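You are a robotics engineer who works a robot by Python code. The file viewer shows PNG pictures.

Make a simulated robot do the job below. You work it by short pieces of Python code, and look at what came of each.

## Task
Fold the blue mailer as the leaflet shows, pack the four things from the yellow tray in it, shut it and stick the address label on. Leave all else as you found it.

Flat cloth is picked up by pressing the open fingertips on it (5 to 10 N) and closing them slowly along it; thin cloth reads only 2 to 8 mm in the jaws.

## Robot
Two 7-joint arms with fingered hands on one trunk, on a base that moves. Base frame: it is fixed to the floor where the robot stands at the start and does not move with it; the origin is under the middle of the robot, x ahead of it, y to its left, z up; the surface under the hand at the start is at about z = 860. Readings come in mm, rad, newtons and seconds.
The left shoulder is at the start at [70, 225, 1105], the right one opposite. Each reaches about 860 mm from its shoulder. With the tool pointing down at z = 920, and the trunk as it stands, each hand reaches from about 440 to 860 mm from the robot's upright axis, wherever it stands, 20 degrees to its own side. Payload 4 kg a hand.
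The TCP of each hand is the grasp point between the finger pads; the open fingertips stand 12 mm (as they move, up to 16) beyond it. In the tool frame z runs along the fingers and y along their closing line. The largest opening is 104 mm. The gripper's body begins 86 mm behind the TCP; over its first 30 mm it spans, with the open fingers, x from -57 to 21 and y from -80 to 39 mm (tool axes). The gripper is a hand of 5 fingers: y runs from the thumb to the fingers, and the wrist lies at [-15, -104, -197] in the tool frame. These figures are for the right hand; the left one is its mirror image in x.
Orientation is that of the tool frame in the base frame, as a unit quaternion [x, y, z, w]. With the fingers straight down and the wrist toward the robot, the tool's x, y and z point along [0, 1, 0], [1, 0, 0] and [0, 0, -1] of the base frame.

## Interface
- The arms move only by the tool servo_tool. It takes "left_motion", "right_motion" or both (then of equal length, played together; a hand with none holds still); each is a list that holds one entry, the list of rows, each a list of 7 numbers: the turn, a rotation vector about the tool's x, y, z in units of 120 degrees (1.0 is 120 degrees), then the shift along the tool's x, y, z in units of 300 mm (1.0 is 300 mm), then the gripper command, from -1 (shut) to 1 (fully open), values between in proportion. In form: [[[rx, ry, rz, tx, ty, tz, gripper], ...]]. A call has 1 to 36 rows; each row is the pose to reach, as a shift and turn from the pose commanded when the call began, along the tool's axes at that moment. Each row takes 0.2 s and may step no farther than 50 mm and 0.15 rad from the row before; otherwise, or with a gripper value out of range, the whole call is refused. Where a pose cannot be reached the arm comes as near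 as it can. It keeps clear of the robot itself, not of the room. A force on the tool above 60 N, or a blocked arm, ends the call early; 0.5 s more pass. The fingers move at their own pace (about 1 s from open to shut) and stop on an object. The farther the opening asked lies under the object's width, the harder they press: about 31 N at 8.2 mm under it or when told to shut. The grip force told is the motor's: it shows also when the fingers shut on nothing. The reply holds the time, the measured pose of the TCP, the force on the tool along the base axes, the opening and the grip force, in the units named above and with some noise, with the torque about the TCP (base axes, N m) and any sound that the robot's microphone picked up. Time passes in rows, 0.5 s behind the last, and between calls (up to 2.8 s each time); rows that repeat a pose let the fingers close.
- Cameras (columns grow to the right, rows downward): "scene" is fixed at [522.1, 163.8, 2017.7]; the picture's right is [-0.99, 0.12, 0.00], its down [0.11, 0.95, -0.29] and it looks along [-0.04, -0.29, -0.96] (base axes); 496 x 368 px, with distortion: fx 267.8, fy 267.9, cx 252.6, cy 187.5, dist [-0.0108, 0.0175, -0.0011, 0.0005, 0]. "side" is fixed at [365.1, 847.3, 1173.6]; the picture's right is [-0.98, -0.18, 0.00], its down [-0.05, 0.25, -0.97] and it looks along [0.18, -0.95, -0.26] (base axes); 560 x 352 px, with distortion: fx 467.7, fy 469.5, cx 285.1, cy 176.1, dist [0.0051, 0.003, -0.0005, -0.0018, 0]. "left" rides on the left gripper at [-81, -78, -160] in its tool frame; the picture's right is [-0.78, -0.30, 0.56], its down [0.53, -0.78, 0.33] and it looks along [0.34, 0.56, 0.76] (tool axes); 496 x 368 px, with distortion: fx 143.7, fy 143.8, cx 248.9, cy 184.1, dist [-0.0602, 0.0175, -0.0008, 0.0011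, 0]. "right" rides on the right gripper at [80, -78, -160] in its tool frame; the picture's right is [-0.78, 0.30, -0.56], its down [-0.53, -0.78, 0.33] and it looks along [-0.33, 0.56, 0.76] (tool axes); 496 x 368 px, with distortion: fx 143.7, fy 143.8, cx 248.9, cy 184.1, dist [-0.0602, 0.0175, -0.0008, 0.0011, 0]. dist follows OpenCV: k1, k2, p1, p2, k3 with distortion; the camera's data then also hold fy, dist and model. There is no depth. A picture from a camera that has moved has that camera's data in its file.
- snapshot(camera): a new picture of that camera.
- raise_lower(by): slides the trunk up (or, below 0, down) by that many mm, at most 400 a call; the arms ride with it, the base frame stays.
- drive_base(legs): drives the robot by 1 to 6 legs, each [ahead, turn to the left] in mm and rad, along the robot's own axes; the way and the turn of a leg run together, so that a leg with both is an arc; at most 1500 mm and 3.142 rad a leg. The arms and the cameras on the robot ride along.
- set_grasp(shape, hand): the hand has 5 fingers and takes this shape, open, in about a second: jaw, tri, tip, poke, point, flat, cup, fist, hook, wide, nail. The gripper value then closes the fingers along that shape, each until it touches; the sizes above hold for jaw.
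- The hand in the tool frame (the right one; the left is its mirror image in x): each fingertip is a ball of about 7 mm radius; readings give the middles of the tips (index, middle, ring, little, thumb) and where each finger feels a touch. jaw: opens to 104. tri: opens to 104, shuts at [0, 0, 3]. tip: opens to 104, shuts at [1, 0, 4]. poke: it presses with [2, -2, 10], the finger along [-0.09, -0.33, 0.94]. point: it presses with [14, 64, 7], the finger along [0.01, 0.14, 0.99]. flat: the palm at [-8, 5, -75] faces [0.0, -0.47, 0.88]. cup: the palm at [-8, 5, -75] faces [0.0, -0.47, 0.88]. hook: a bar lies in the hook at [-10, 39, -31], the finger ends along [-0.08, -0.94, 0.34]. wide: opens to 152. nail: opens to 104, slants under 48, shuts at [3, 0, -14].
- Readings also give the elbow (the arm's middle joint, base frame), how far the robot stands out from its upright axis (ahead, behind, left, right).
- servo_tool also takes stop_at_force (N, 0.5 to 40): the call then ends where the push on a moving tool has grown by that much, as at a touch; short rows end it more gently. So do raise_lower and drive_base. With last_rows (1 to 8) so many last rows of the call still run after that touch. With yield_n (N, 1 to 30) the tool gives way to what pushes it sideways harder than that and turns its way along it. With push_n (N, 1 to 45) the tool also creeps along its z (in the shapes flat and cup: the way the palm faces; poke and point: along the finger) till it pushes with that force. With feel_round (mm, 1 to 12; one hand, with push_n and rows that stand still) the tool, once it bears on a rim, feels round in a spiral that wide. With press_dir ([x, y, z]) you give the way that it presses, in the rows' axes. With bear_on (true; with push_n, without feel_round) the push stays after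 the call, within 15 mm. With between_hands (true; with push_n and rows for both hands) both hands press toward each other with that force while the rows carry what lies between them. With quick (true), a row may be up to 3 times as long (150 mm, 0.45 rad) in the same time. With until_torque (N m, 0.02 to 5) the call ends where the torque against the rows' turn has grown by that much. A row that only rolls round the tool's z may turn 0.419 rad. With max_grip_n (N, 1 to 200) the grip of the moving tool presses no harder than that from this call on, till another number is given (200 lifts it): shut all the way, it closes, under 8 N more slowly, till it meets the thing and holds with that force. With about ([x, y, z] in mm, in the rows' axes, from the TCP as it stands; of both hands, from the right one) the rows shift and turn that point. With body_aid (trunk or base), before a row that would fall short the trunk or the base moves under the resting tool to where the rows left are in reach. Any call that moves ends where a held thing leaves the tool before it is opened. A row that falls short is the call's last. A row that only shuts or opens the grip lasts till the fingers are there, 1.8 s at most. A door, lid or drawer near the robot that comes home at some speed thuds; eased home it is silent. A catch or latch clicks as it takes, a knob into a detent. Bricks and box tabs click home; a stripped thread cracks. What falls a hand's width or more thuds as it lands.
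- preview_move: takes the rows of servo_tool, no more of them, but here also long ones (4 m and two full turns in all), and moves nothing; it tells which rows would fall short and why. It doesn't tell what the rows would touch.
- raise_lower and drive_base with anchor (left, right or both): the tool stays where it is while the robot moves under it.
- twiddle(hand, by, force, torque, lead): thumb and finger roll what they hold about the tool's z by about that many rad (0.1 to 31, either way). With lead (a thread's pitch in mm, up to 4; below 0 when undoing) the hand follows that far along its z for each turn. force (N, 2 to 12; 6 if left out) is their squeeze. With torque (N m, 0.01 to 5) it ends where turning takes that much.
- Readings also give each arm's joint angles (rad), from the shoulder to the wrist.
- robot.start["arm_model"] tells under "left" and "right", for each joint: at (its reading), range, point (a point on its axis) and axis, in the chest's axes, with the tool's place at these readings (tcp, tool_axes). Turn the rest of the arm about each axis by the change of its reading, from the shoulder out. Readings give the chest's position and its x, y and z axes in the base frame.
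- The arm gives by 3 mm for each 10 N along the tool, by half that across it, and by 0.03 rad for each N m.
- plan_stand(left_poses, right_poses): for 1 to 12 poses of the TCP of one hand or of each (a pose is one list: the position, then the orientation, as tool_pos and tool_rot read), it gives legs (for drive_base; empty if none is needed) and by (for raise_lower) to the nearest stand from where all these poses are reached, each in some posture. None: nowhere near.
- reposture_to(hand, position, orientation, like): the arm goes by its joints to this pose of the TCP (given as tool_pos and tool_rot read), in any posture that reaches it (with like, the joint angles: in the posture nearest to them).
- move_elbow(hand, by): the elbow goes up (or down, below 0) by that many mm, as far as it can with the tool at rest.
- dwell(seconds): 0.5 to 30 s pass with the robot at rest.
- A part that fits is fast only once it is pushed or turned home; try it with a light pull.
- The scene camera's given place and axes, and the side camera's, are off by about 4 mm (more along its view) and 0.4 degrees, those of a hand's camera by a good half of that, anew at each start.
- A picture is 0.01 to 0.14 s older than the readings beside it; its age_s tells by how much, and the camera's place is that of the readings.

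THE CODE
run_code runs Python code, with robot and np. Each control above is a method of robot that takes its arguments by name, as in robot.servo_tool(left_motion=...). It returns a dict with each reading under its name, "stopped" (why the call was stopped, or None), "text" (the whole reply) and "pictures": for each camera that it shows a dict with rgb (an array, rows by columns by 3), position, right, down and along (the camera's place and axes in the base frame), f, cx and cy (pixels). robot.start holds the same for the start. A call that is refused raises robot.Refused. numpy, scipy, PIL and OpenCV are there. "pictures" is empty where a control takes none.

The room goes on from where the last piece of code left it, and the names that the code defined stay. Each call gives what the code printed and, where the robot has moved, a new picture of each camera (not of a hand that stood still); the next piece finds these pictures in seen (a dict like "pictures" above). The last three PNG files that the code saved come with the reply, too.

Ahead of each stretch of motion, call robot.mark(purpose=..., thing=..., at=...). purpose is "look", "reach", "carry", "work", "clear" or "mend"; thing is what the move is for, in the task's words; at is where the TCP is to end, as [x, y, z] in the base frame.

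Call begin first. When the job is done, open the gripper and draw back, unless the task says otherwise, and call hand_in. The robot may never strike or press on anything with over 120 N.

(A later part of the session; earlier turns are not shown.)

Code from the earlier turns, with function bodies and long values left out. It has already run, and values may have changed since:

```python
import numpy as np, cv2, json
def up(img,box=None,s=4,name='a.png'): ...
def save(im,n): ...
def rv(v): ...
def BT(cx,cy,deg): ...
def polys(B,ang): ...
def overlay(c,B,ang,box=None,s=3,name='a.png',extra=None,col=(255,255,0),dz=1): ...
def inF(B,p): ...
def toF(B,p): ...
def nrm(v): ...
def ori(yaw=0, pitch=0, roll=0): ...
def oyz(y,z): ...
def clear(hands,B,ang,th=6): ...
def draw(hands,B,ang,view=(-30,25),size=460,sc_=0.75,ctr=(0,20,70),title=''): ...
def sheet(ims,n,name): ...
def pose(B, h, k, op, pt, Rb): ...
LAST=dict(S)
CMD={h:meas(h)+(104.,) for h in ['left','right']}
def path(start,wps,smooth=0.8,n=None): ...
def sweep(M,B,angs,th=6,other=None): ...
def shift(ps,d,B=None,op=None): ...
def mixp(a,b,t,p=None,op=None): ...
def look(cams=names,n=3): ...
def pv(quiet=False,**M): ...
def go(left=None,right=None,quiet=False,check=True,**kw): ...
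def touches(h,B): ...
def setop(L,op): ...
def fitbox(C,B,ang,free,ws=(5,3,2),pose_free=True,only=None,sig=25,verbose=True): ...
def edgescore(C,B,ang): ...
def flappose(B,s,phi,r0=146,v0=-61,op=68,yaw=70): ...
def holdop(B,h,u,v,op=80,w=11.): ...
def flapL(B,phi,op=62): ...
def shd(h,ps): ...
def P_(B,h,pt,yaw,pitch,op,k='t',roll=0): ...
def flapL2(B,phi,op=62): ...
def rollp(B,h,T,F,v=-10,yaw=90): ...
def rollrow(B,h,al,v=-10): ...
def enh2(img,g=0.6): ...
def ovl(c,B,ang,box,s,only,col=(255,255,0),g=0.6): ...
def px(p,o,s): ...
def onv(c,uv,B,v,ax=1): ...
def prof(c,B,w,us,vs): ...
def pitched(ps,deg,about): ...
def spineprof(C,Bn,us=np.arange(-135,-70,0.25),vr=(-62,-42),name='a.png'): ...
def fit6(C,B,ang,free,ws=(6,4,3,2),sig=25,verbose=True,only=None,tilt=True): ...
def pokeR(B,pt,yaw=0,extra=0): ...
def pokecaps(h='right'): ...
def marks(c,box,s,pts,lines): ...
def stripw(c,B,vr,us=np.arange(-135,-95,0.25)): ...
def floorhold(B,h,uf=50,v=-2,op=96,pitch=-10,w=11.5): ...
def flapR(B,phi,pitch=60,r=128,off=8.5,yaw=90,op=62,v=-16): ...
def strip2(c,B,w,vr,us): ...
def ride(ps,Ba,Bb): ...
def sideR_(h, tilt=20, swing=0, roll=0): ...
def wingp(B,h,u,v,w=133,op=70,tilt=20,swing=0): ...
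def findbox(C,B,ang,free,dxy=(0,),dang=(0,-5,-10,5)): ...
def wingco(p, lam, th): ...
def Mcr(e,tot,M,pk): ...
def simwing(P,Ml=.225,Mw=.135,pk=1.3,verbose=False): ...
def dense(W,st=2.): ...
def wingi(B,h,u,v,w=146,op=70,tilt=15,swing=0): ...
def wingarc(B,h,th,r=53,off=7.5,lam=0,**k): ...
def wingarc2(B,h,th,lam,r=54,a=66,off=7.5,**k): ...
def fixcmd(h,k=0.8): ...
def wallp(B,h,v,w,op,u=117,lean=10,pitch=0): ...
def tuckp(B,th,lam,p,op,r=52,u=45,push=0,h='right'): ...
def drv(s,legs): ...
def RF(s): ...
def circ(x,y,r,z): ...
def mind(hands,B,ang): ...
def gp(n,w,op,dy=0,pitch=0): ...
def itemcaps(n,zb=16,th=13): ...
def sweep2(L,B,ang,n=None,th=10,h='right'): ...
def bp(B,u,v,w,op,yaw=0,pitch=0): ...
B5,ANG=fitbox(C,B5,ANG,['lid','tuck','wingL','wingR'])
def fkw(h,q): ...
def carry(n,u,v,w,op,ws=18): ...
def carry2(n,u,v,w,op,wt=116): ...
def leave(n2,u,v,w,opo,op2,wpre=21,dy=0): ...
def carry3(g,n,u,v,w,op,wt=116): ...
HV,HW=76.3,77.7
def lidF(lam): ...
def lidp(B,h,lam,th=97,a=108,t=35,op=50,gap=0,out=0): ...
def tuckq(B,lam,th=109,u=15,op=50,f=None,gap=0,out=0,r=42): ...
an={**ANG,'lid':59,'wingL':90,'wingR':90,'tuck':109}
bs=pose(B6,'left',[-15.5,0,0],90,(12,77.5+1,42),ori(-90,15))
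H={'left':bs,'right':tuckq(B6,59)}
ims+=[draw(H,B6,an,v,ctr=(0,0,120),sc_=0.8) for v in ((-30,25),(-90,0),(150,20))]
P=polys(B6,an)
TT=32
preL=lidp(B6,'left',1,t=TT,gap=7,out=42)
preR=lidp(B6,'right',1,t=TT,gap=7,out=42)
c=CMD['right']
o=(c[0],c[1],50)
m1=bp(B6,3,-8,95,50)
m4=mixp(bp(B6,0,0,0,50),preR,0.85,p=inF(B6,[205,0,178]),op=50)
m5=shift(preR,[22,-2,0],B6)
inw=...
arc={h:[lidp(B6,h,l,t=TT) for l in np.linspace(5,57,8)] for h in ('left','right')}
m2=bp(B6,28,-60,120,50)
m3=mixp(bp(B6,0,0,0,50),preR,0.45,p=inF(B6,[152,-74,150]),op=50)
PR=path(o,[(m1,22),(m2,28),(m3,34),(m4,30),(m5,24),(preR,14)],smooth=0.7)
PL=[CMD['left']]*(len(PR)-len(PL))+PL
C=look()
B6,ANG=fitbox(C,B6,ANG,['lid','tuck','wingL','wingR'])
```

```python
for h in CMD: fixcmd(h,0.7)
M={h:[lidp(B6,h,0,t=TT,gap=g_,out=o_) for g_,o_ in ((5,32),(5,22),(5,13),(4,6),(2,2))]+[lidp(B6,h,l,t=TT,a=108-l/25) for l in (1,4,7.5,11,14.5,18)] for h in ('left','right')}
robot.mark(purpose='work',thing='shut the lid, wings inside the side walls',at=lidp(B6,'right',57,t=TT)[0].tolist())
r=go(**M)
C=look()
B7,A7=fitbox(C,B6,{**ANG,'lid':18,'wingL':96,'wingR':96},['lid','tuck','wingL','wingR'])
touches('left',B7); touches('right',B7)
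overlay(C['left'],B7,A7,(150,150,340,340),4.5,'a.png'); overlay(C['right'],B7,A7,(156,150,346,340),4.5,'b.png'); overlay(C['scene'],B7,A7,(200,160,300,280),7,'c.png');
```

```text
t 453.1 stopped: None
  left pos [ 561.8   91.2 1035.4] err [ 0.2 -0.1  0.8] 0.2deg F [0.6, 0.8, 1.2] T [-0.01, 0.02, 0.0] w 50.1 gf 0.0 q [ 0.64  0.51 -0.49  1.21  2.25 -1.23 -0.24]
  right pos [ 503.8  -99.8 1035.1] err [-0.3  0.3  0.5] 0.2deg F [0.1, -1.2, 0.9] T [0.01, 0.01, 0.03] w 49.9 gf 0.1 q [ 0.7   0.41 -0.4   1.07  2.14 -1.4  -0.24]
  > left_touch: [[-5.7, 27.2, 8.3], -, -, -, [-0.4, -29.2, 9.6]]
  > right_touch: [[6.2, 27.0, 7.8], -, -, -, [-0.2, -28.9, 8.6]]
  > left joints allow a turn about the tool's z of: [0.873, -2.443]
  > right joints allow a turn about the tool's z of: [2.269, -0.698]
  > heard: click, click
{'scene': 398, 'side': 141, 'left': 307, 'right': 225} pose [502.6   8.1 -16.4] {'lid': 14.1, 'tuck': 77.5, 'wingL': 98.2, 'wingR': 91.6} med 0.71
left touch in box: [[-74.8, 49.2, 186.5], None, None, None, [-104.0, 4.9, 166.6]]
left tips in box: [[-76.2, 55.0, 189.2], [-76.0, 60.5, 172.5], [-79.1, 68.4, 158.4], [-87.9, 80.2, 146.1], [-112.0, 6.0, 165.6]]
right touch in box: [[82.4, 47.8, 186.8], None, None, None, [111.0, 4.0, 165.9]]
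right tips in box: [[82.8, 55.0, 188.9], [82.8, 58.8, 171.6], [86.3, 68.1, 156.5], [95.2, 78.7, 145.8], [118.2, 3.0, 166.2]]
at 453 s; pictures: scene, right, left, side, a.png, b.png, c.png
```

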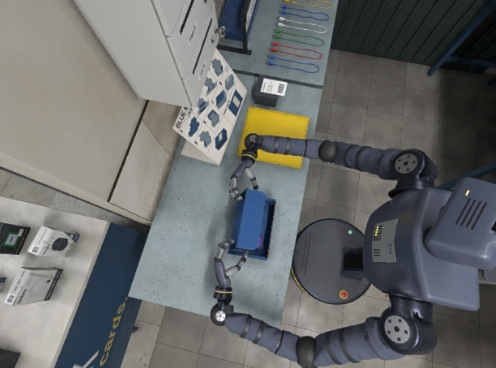

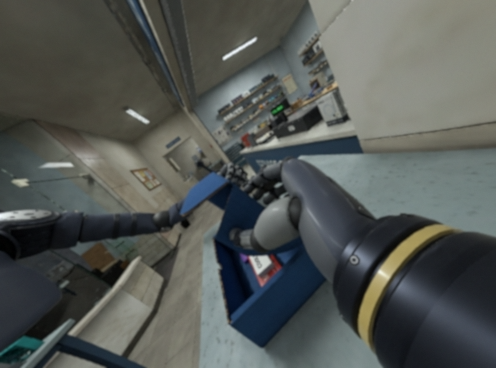

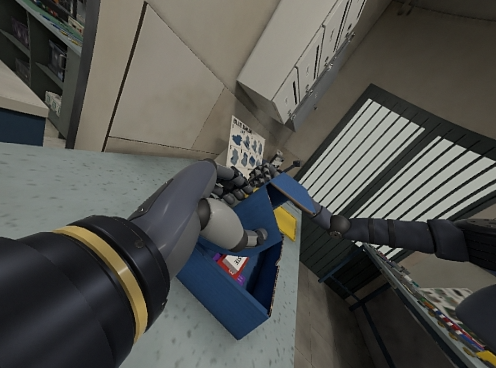

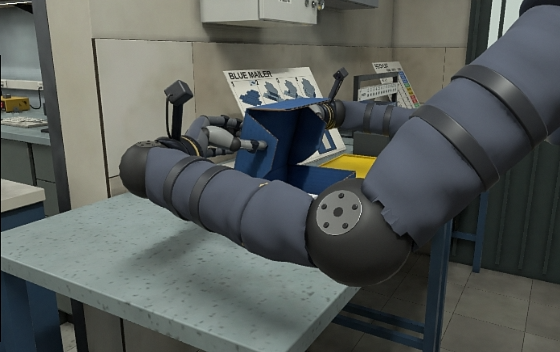

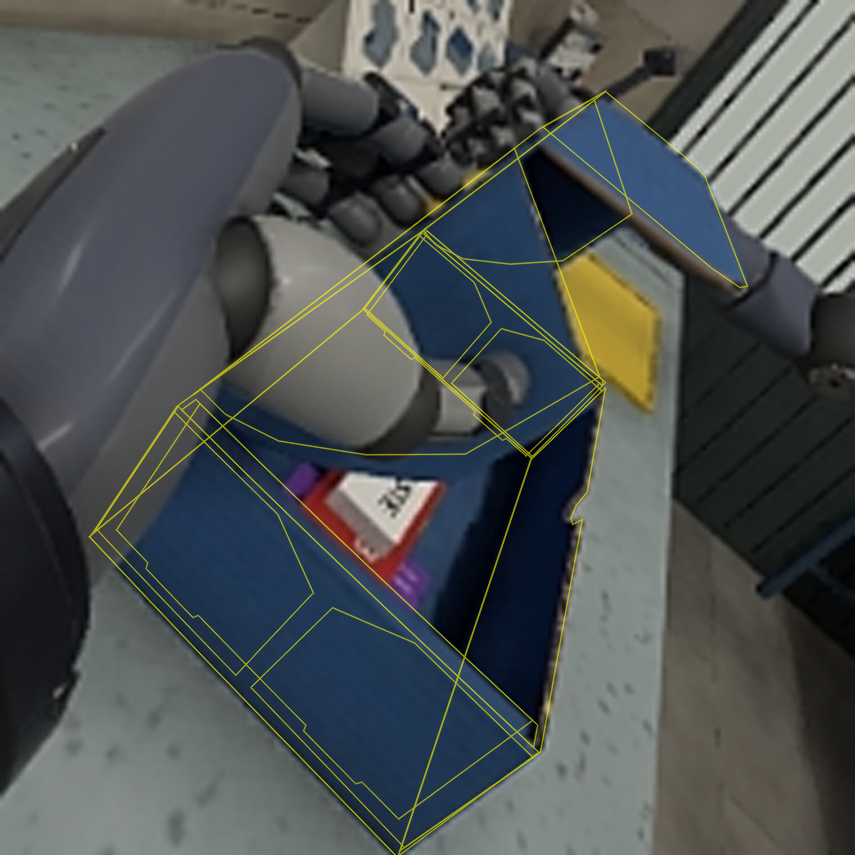

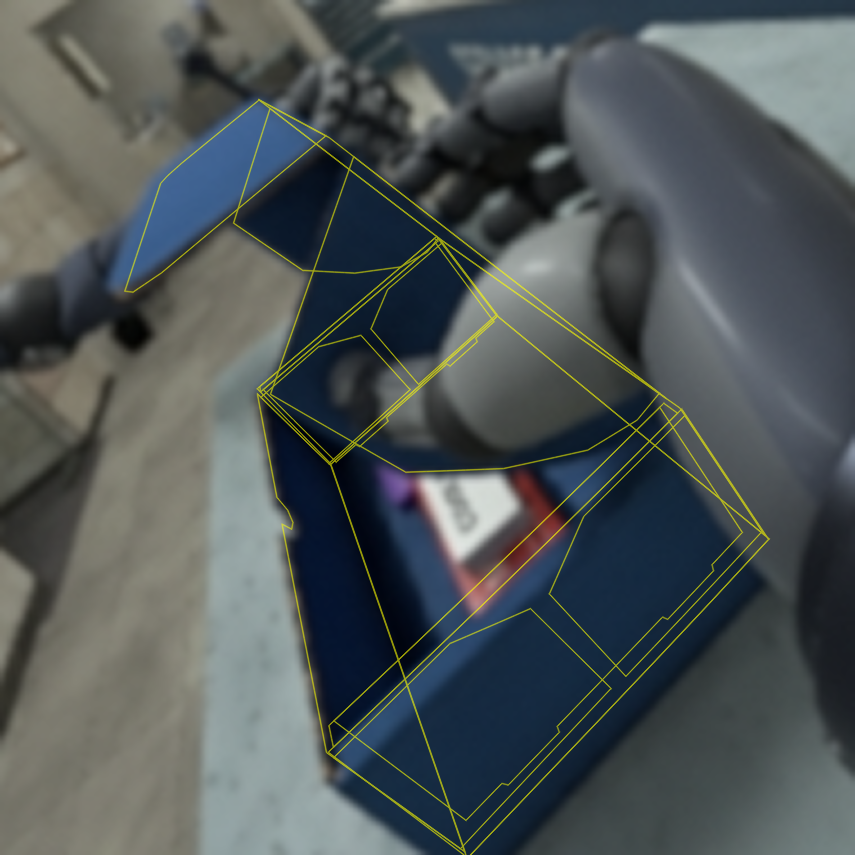

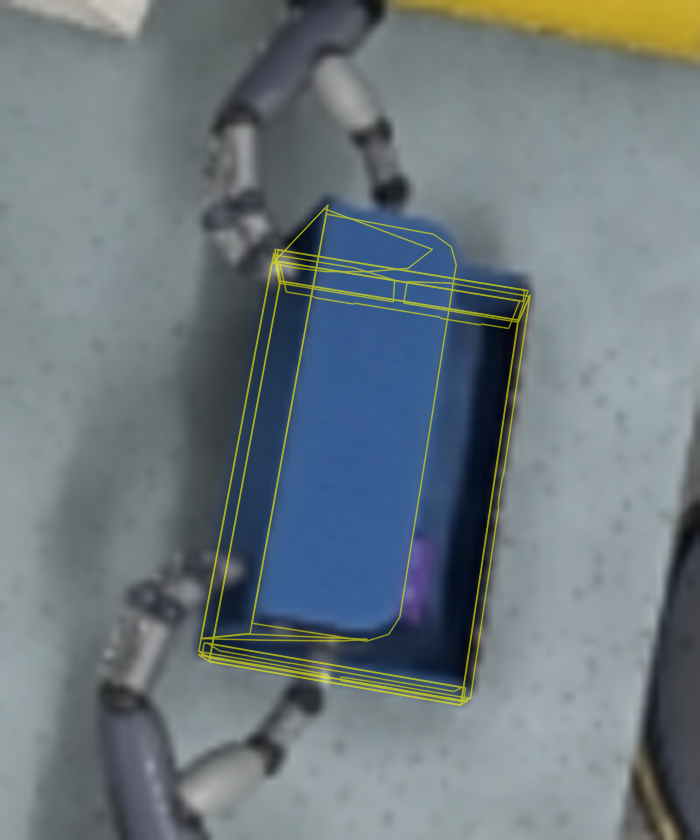

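```python
print([l for l in LAST['text'].split('\n') if 'heard' in l or 'sound' in l])
C=look(n=5)
for B_ in (B6,BT(504,4.3,-16.7),BT(502,2,-16.5)):
    B7,A7=fitbox(C,B_,{**ANG,'lid':17,'wingL':96,'wingR':96},['lid','tuck','wingL','wingR'],ws=(4,3,2,2))
for k in C: 
    fitbox({k:C[k]},B7,A7,['lid'],ws=(4,3,2))
def gam(im,g=0.55): return (255*(im/255.)**g).astype(np.uint8)
up(gam(C['left']['rgb']),(170,160,320,345),6,'a.png'); up(gam(C['right']['rgb']),(190,160,340,350),6,'b.png'); up(gam(C['side']['rgb']),(200,80,380,220),6,'c.png')
```

```text
['heard: click, click']
{'scene': 401, 'side': 141, 'left': 308, 'right': 225} pose [502.6   8.2 -16.4] {'lid': 14.1, 'tuck': 77.5, 'wingL': 101.7, 'wingR': 91.5} med 0.71
{'scene': 401, 'side': 142, 'left': 306, 'right': 226} pose [502.6   8.2 -16.4] {'lid': 14.1, 'tuck': 77.4, 'wingL': 98.8, 'wingR': 91.6} med 0.72
{'scene': 423, 'side': 138, 'left': 264, 'right': 218} pose [501.8   4.4 -16.2] {'lid': 14.2, 'tuck': 77.2, 'wingL': 99.3, 'wingR': 93.2} med 0.79
{'scene': 412} pose [501.   6. -16.] {'lid': 13.8} med 0.88
{'side': 141} pose [504.1  -0.4 -16.7] {'lid': 14.8} med 0.41
{'left': 312} pose [503.7   8.4 -16. ] {'lid': 14.7} med 0.63
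{'right': 306} pose [499.6  -0.5 -16.7] {'lid': 13.6} med 0.5
at 453 s; pictures: a.png, b.png, c.png
```

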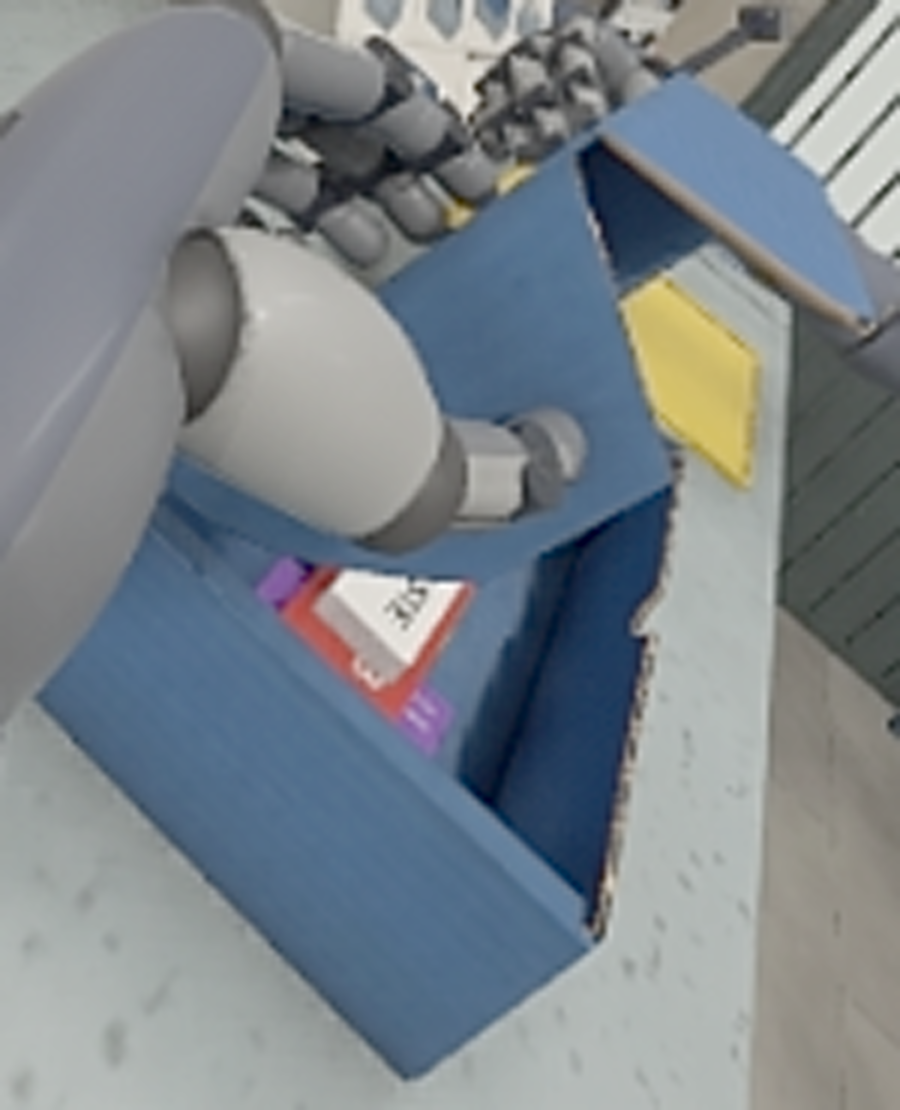

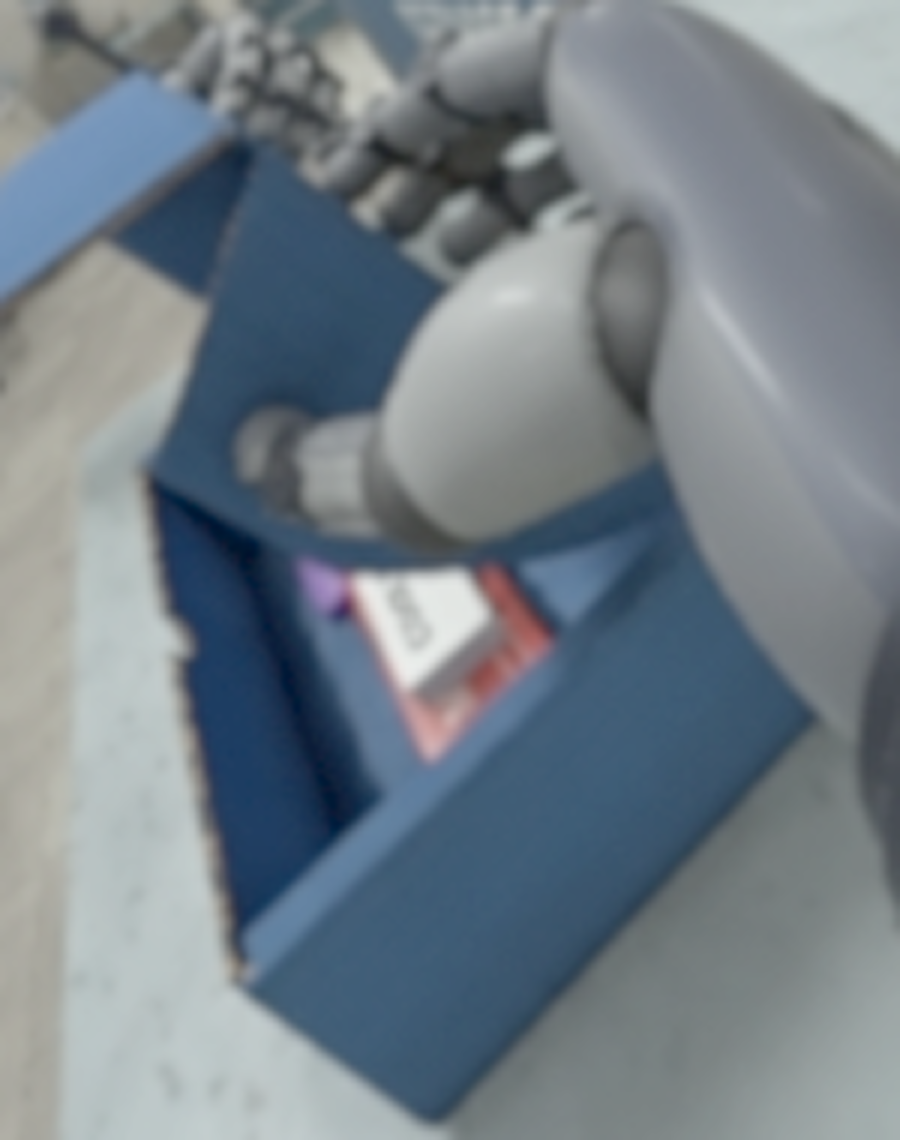

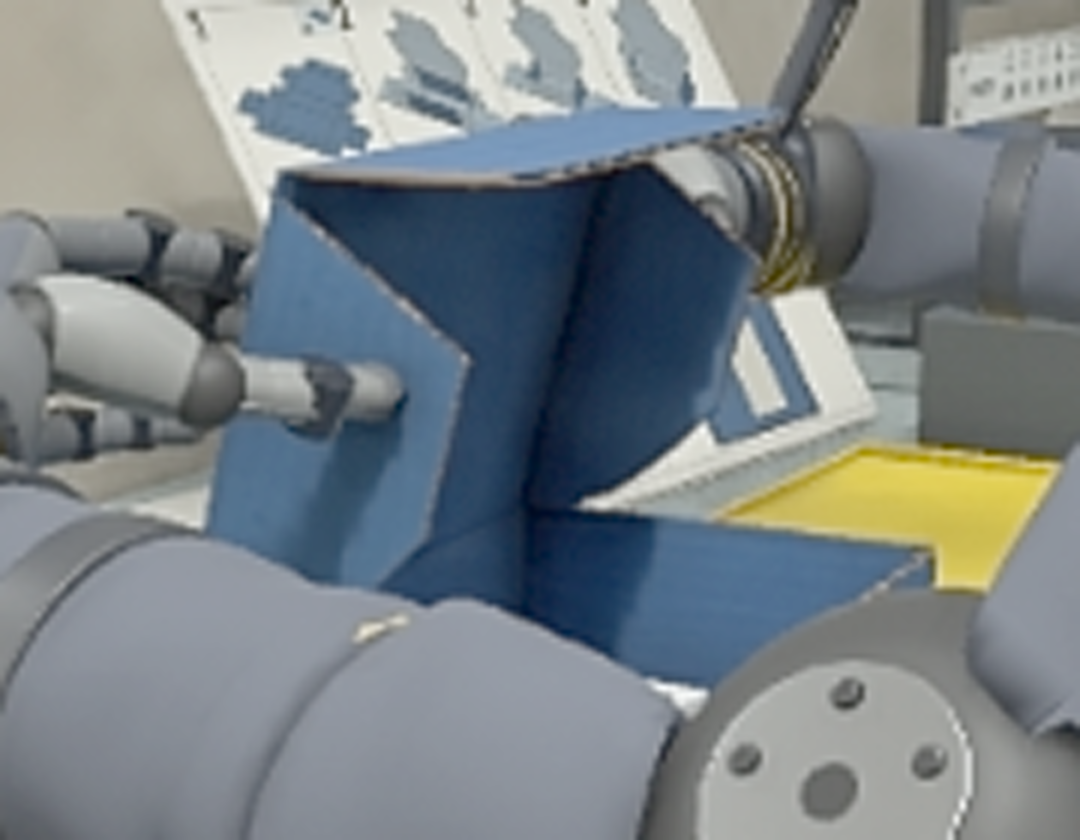

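```python
Bx=BT(*inF(B6,[0,-4.5,0])[:2],-16.5); Ax={**ANG,'lid':14.3,'wingL':96,'wingR':96,'tuck':77}
CG={k:{**c,'rgb':gam(c['rgb'])} for k,c in C.items()}
overlay(CG['left'],Bx,Ax,(170,160,320,345),6,'a.png'); overlay(CG['right'],Bx,Ax,(190,160,340,350),6,'b.png'); overlay(CG['scene'],Bx,Ax,(220,175,290,270),10,'c.png');
```

```text
at 453 s; pictures: a.png, b.png, c.png
```

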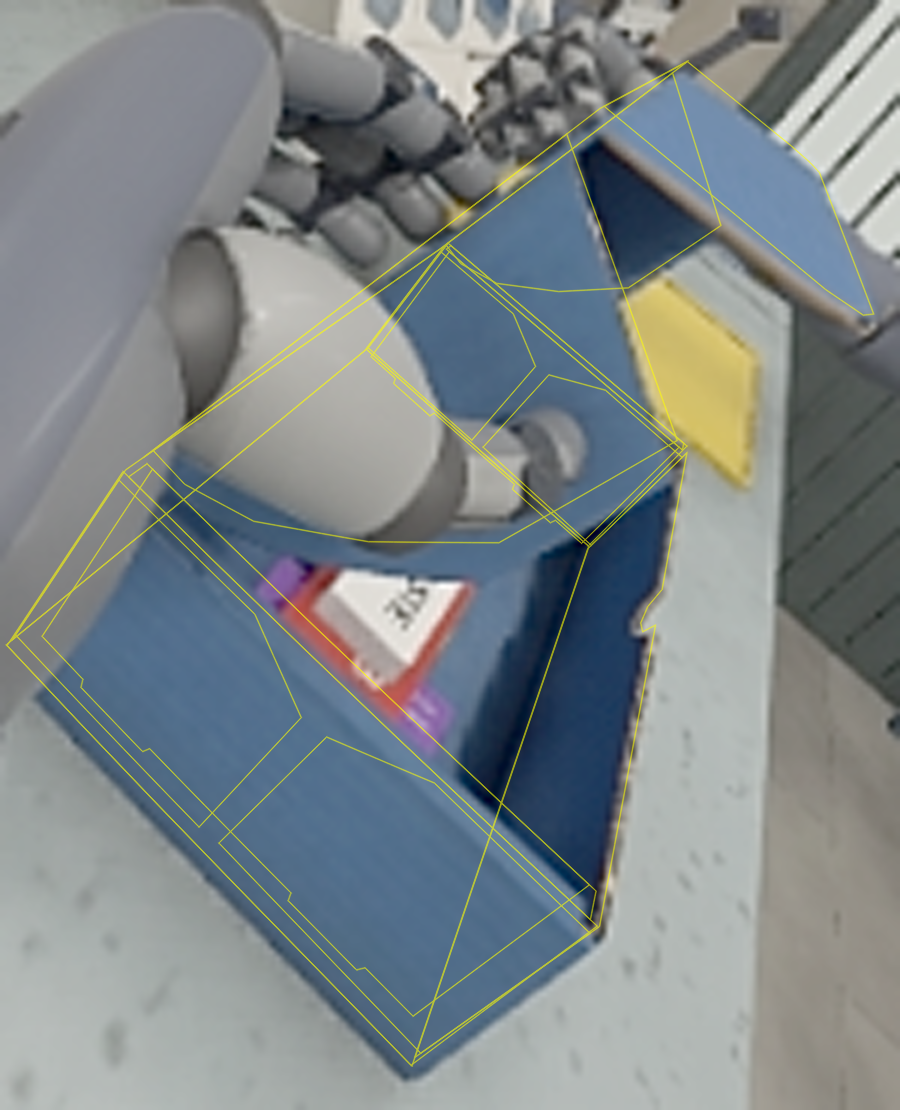

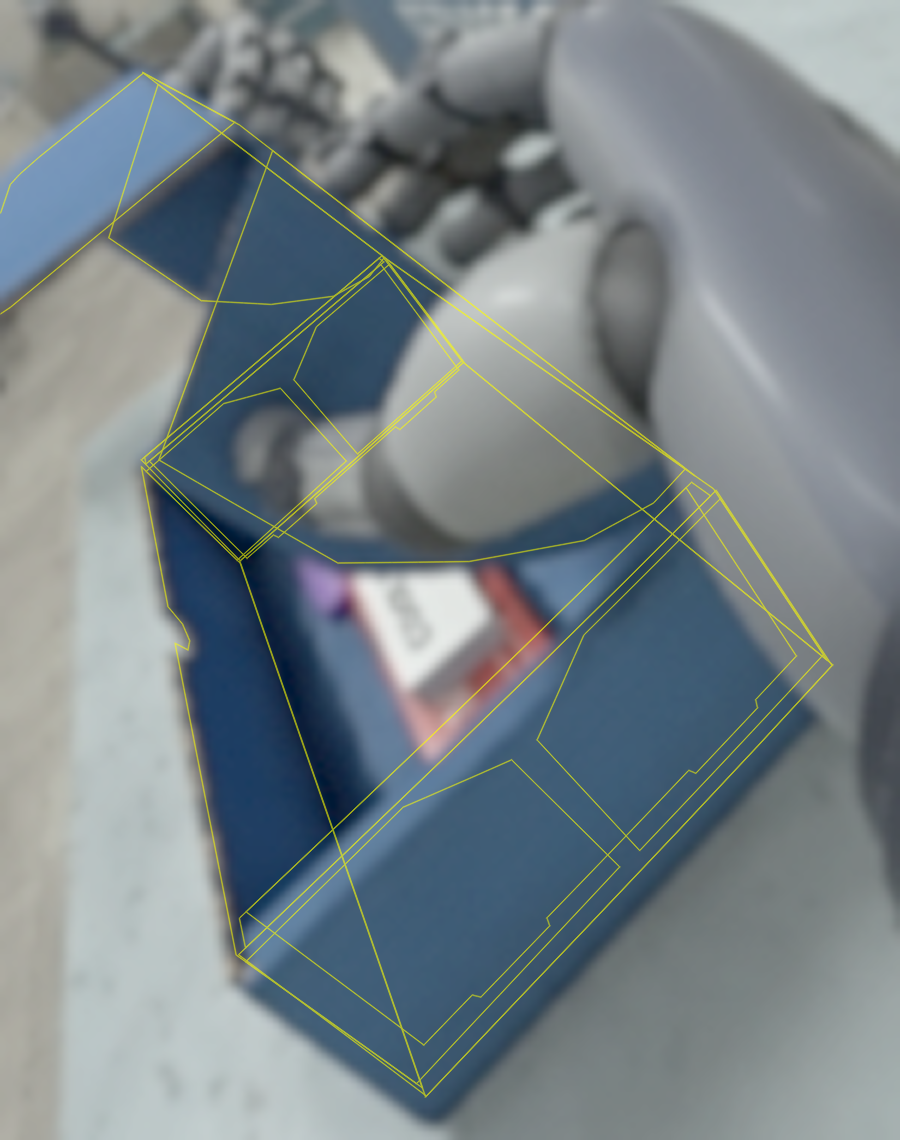

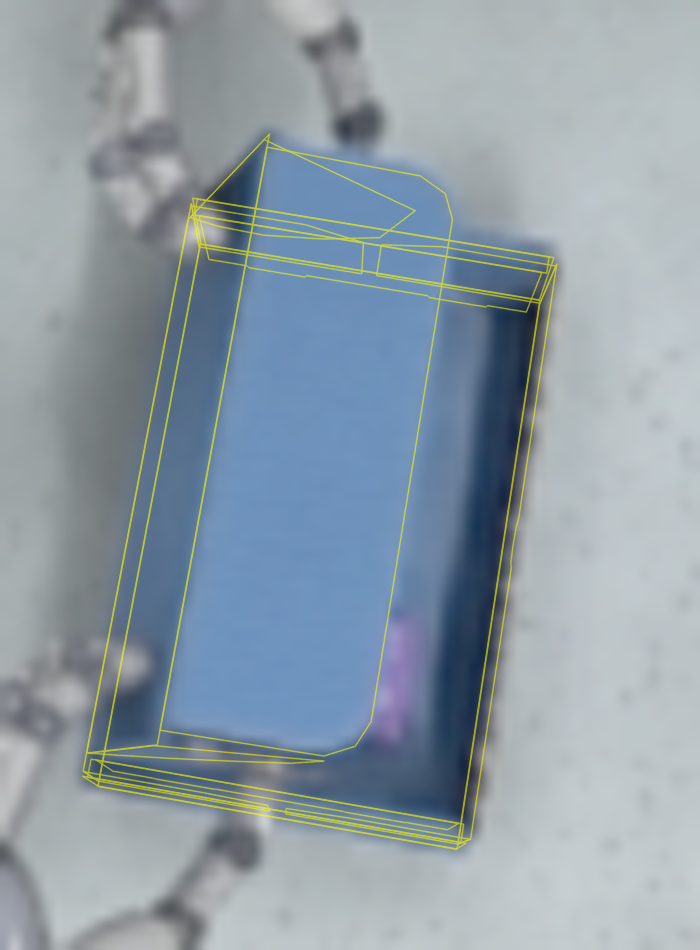

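```python
b_,a_=fit6(C,Bx,Ax,['lid','tuck','wingL','wingR'],ws=(4,3,2))
b_,a_=fit6({k:C[k] for k in ('scene','side')},Bx,Ax,['lid','tuck','wingL','wingR'],ws=(4,3,2))
b2,a2=fitbox({k:C[k] for k in ('scene','side')},Bx,Ax,['lid','tuck','wingL','wingR'],ws=(4,3,2))
touches('left',B6); touches('right',B6)
overlay(CG['side'],b2,a2,(200,80,380,220),6,'c.png');
```

```text
{'scene': 399, 'side': 137, 'left': 309, 'right': 223} d(u,v,w) [-2.4 -1.  -0.3] rot [ 0.1 -0.4  0.1] {'lid': 13.9, 'tuck': 77.3, 'wingL': 101.4, 'wingR': 91.0} med 0.67 centre [502.2   7.4 859.7] dir -16.4
{'scene': 412, 'side': 142} d(u,v,w) [-1.1 -4.4  5.5] rot [-3.4 -0.1  0.3] {'lid': 18.1, 'tuck': 77.5, 'wingL': 100.1, 'wingR': 92.6} med 0.51 centre [498.5   7.1 865.5] dir -16.2
{'scene': 414, 'side': 141} pose [501.2   6.2 -16.1] {'lid': 13.9, 'tuck': 78.2, 'wingL': 99.1, 'wingR': 93.6} med 0.77
left touch in box: [[-78.4, 43.4, 186.5], None, None, None, [-107.3, -1.0, 166.6]]
left tips in box: [[-79.8, 49.3, 189.2], [-79.6, 54.7, 172.5], [-82.8, 62.6, 158.4], [-91.7, 74.3, 146.1], [-115.3, 0.0, 165.6]]
right touch in box: [[78.8, 42.9, 186.8], None, None, None, [107.7, -0.7, 165.9]]
right tips in box: [[79.2, 50.1, 188.9], [79.2, 53.9, 171.6], [82.6, 63.3, 156.5], [91.5, 73.9, 145.8], [114.9, -1.6, 166.2]]
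at 453 s; pictures: c.png
```

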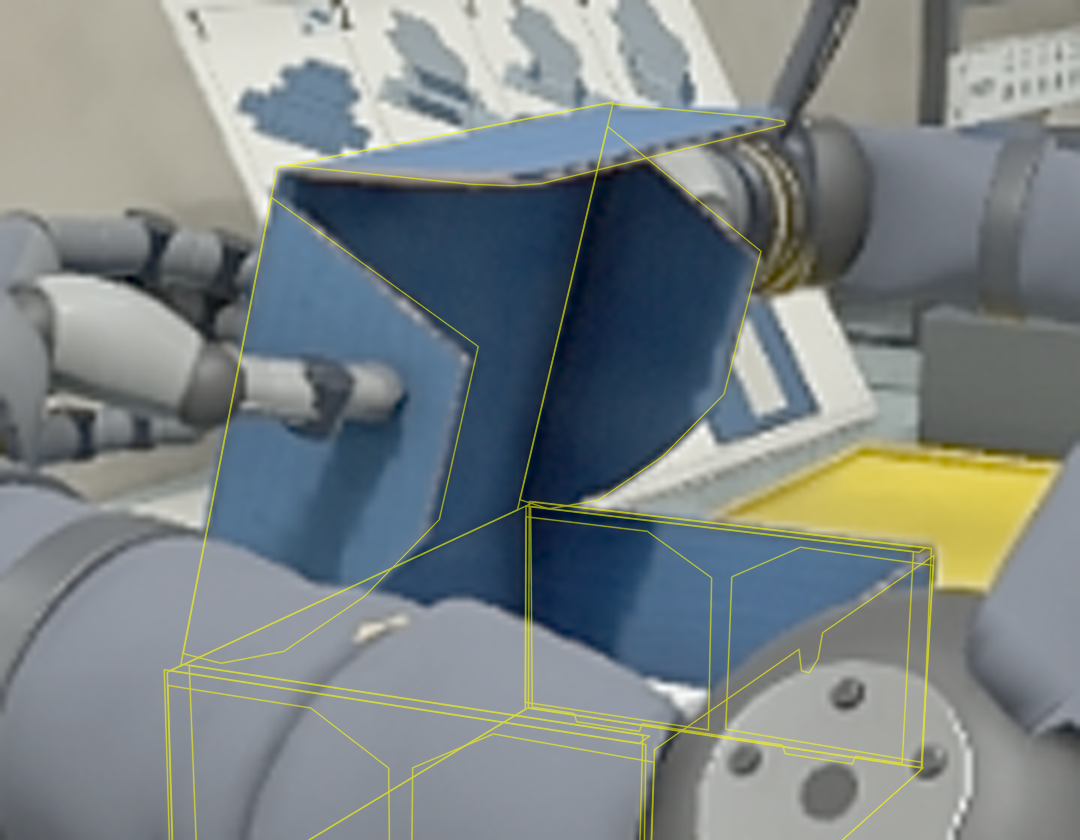

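```python
B7=BT(*inF(B6,[-0.8,-5.3,0])[:2],-16.5)
M={h:[lidp(B7,h,l,th=100,t=TT,a=109.5-(l-15)/9) for l in (16,19,23,27,31,35,39,42)] for h in ('left','right')}
print(toF(B7,CMD['right'][0]),toF(B7,M['right'][0][0]))
r=go(**M,stop_at_force=6)
C=look(); CG={k:{**c,'rgb':gam(c['rgb'])} for k,c in C.items()}
B8,A8=fitbox(C,B7,{**ANG,'lid':41,'wingL':97,'wingR':97},['lid','tuck','wingL','wingR'],ws=(4,3,2))
touches('left',B7); touches('right',B7)
save(np.concatenate([overlay(CG['left'],B7,A8,(150,150,340,345),4.5,None),overlay(CG['right'],B7,A8,(156,150,346,345),4.5,None)],1),'a.png'); overlay(CG['side'],B7,A8,(200,80,380,260),5,'c.png');
```

```text
[100.85  32.13 174.56] [ 97.55  30.08 178.24]
t 455.8 stopped: None
  left pos [ 521.2  103.1 1007.1] err [-1.3  1.7  1.4] 0.1deg F [0.5, 1.4, 1.8] T [0.02, 0.03, -0.02] w 49.8 gf 0.0 q [ 0.48  0.52 -0.4   1.37  2.22 -1.23 -0.65]
  right pos [ 467.3  -84.9 1006.4] err [0.2 0.8 0.7] 0.2deg F [-0.2, -1.3, 1.2] T [-0.01, 0.04, 0.04] w 50.0 gf 0.0 q [ 0.55  0.41 -0.31  1.23  2.12 -1.42 -0.63]
  > left_touch: [[-5.8, 26.9, 8.2], -, -, -, [0.0, -28.7, 9.3]]
  > right_touch: [[6.0, 27.1, 6.9], -, -, -, [-0.3, -28.9, 7.4]]
  > left joints allow a turn about the tool's z of: [1.047, -3.491]
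  > right joints allow a turn about the tool's z of: [3.316, -0.873]
{'scene': 251, 'side': 192, 'left': 300, 'right': 291} pose [494.6   4.3 -16.2] {'lid': 38.0, 'tuck': 76.3, 'wingL': 92.8, 'wingR': 99.1} med 0.76
left touch in box: [[-77.6, 0.7, 163.7], None, None, None, [-106.1, -30.9, 127.5]]
left tips in box: [[-78.8, 5.2, 168.6], [-78.6, 16.9, 155.6], [-81.8, 29.9, 145.9], [-90.7, 45.6, 139.5], [-112.4, -31.4, 127.2]]
right touch in box: [[76.6, 2.9, 163.8], None, None, None, [105.8, -28.4, 127.2]]
right tips in box: [[76.0, 6.9, 167.5], [75.0, 18.7, 155.1], [79.4, 33.2, 144.1], [88.2, 47.3, 138.6], [112.0, -29.9, 126.7]]
at 456 s; pictures: scene, right, left, side, a.png, c.png
```

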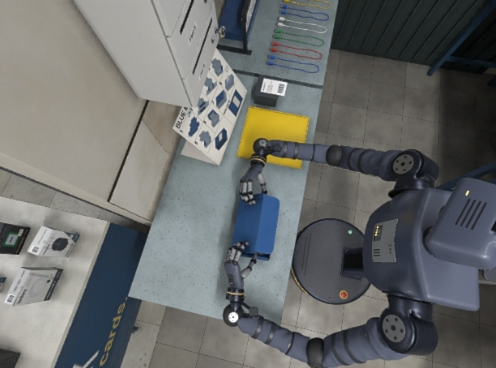

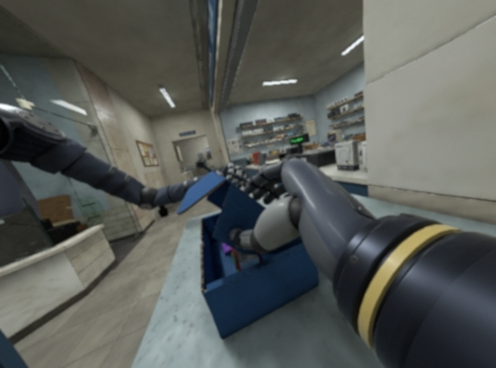

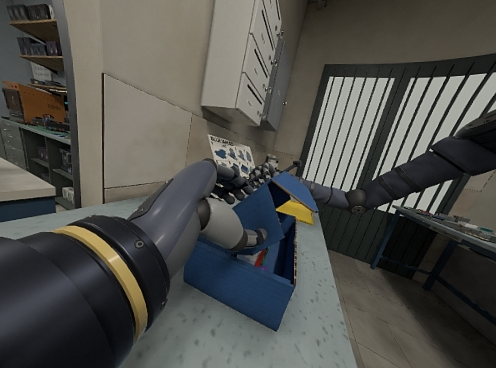

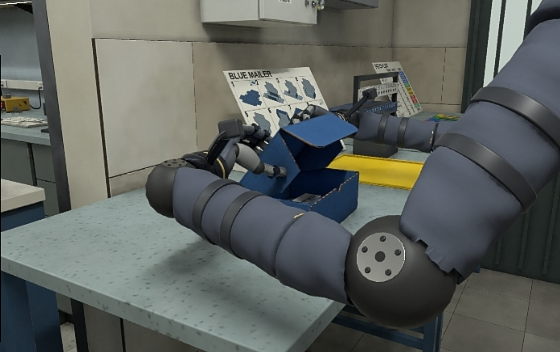

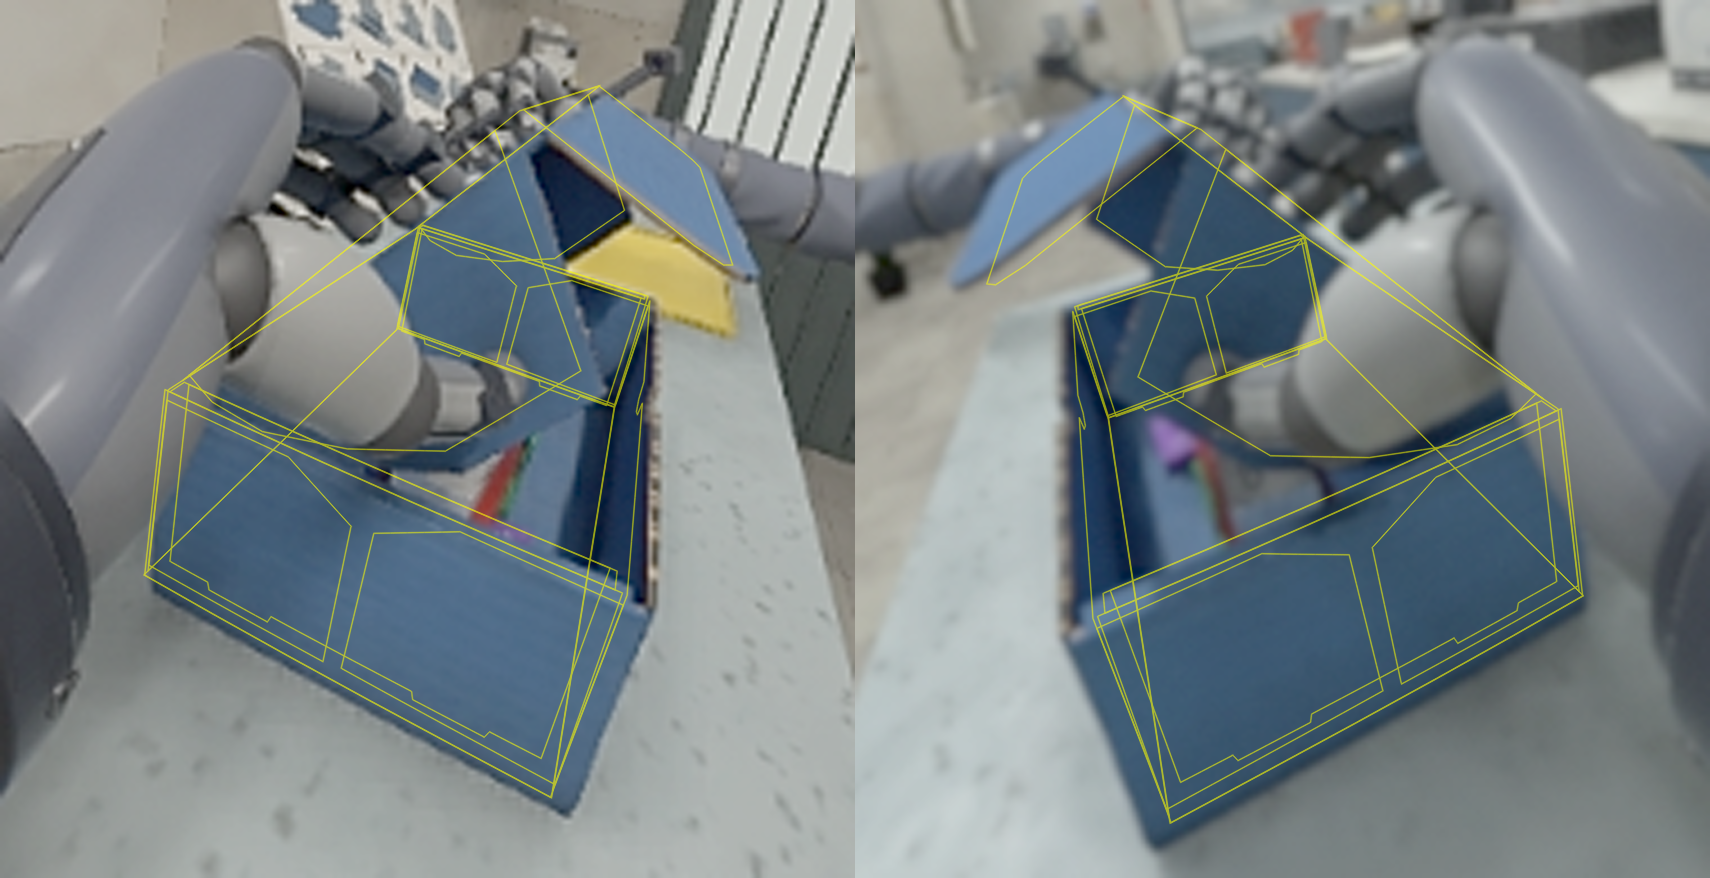

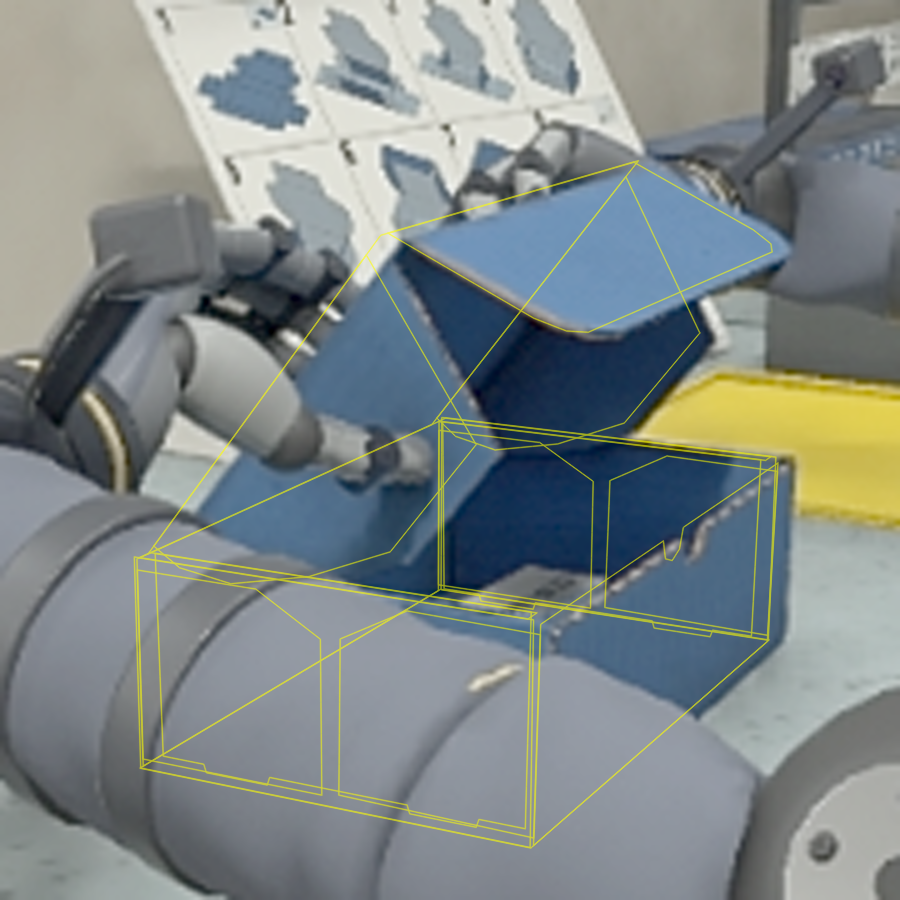

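```python
B8,A8=fitbox(C,B8,A8,['lid','tuck','wingL','wingR'],ws=(3,2))
def hrot(ps,B,deg):
    p0=inF(B,[0,HV,HW]); R=rv(B[1][:,0]*np.radians(deg)); return (p0+R@(ps[0]-p0),R@ps[1],ps[2])
M={h:[hrot(CMD[h],B8,d) for d in (3,6.5,10,13.5,17)] for h in ('left','right')}
print(toF(B8,CMD['right'][0]),toF(B8,M['right'][-1][0]))
r=go(**M,stop_at_force=6)
C=look(); CG={k:{**c,'rgb':gam(c['rgb'])} for k,c in C.items()}
B9,A9=fitbox(C,B8,{**A8,'lid':55,'wingL':95,'wingR':97},['lid','tuck','wingL','wingR'],ws=(4,3,2))
touches('left',B9); touches('right',B9)
save(np.concatenate([overlay(CG['left'],B9,A9,(150,150,340,345),4.5,None),overlay(CG['right'],B9,A9,(156,150,346,345),4.5,None)],1),'a.png'); overlay(CG['side'],B9,A9,(200,80,380,260),5,'c.png');
```

```text
{'scene': 244, 'side': 194, 'left': 308, 'right': 292} pose [494.6   4.2 -16.2] {'lid': 38.0, 'tuck': 76.4, 'wingL': 92.4, 'wingR': 99.0} med 0.76
[ 93.99  -1.35 145.66] [ 93.99 -17.83 119.98]
t 457.5 stopped: None
  left pos [507.2 106.8 981.7] err [0.6 0.8 1.4] 0.4deg F [-0.7, 1.7, 0.0] T [0.02, 0.02, 0.01] w 50.6 gf 0.1 q [ 0.41  0.48 -0.34  1.38  2.19 -1.28 -0.96]
  right pos [450.9 -79.4 980.9] err [-0.4  1.7  0.9] 0.3deg F [-0.7, -1.9, 1.9] T [0.02, 0.02, 0.02] w 48.5 gf 0.2 q [ 0.48  0.4  -0.27  1.26  2.12 -1.44 -0.96]
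  > left_touch: [-, -, -, -, [0.3, -30.0, 9.6]]
  > right_touch: [[5.9, 26.9, 6.4], -, -, -, [0.5, -28.2, 9.1]]
  > left joints allow a turn about the tool's z of: [1.92, -4.189]
  > right joints allow a turn about the tool's z of: [4.189, -0.873]
{'scene': 213, 'side': 163, 'left': 233, 'right': 204} pose [494.5   7.9 -16.6] {'lid': 54.7, 'tuck': 75.5, 'wingL': 98.4, 'wingR': 99.2} med 0.76
left touch in box: [None, None, None, None, [-106.2, -31.7, 95.4]]
left tips in box: [[-78.4, -8.7, 146.4], [-78.1, 6.3, 137.4], [-81.2, 21.5, 131.9], [-90.1, 38.4, 130.2], [-113.6, -31.9, 95.5]]
right touch in box: [[76.5, -12.0, 140.7], None, None, None, [103.3, -31.9, 96.4]]
right tips in box: [[75.5, -9.4, 145.4], [74.5, 5.5, 137.1], [78.9, 22.7, 130.9], [87.7, 37.8, 129.8], [109.5, -31.9, 95.4]]
at 457 s; pictures: scene, right, left, side, a.png, c.png
```

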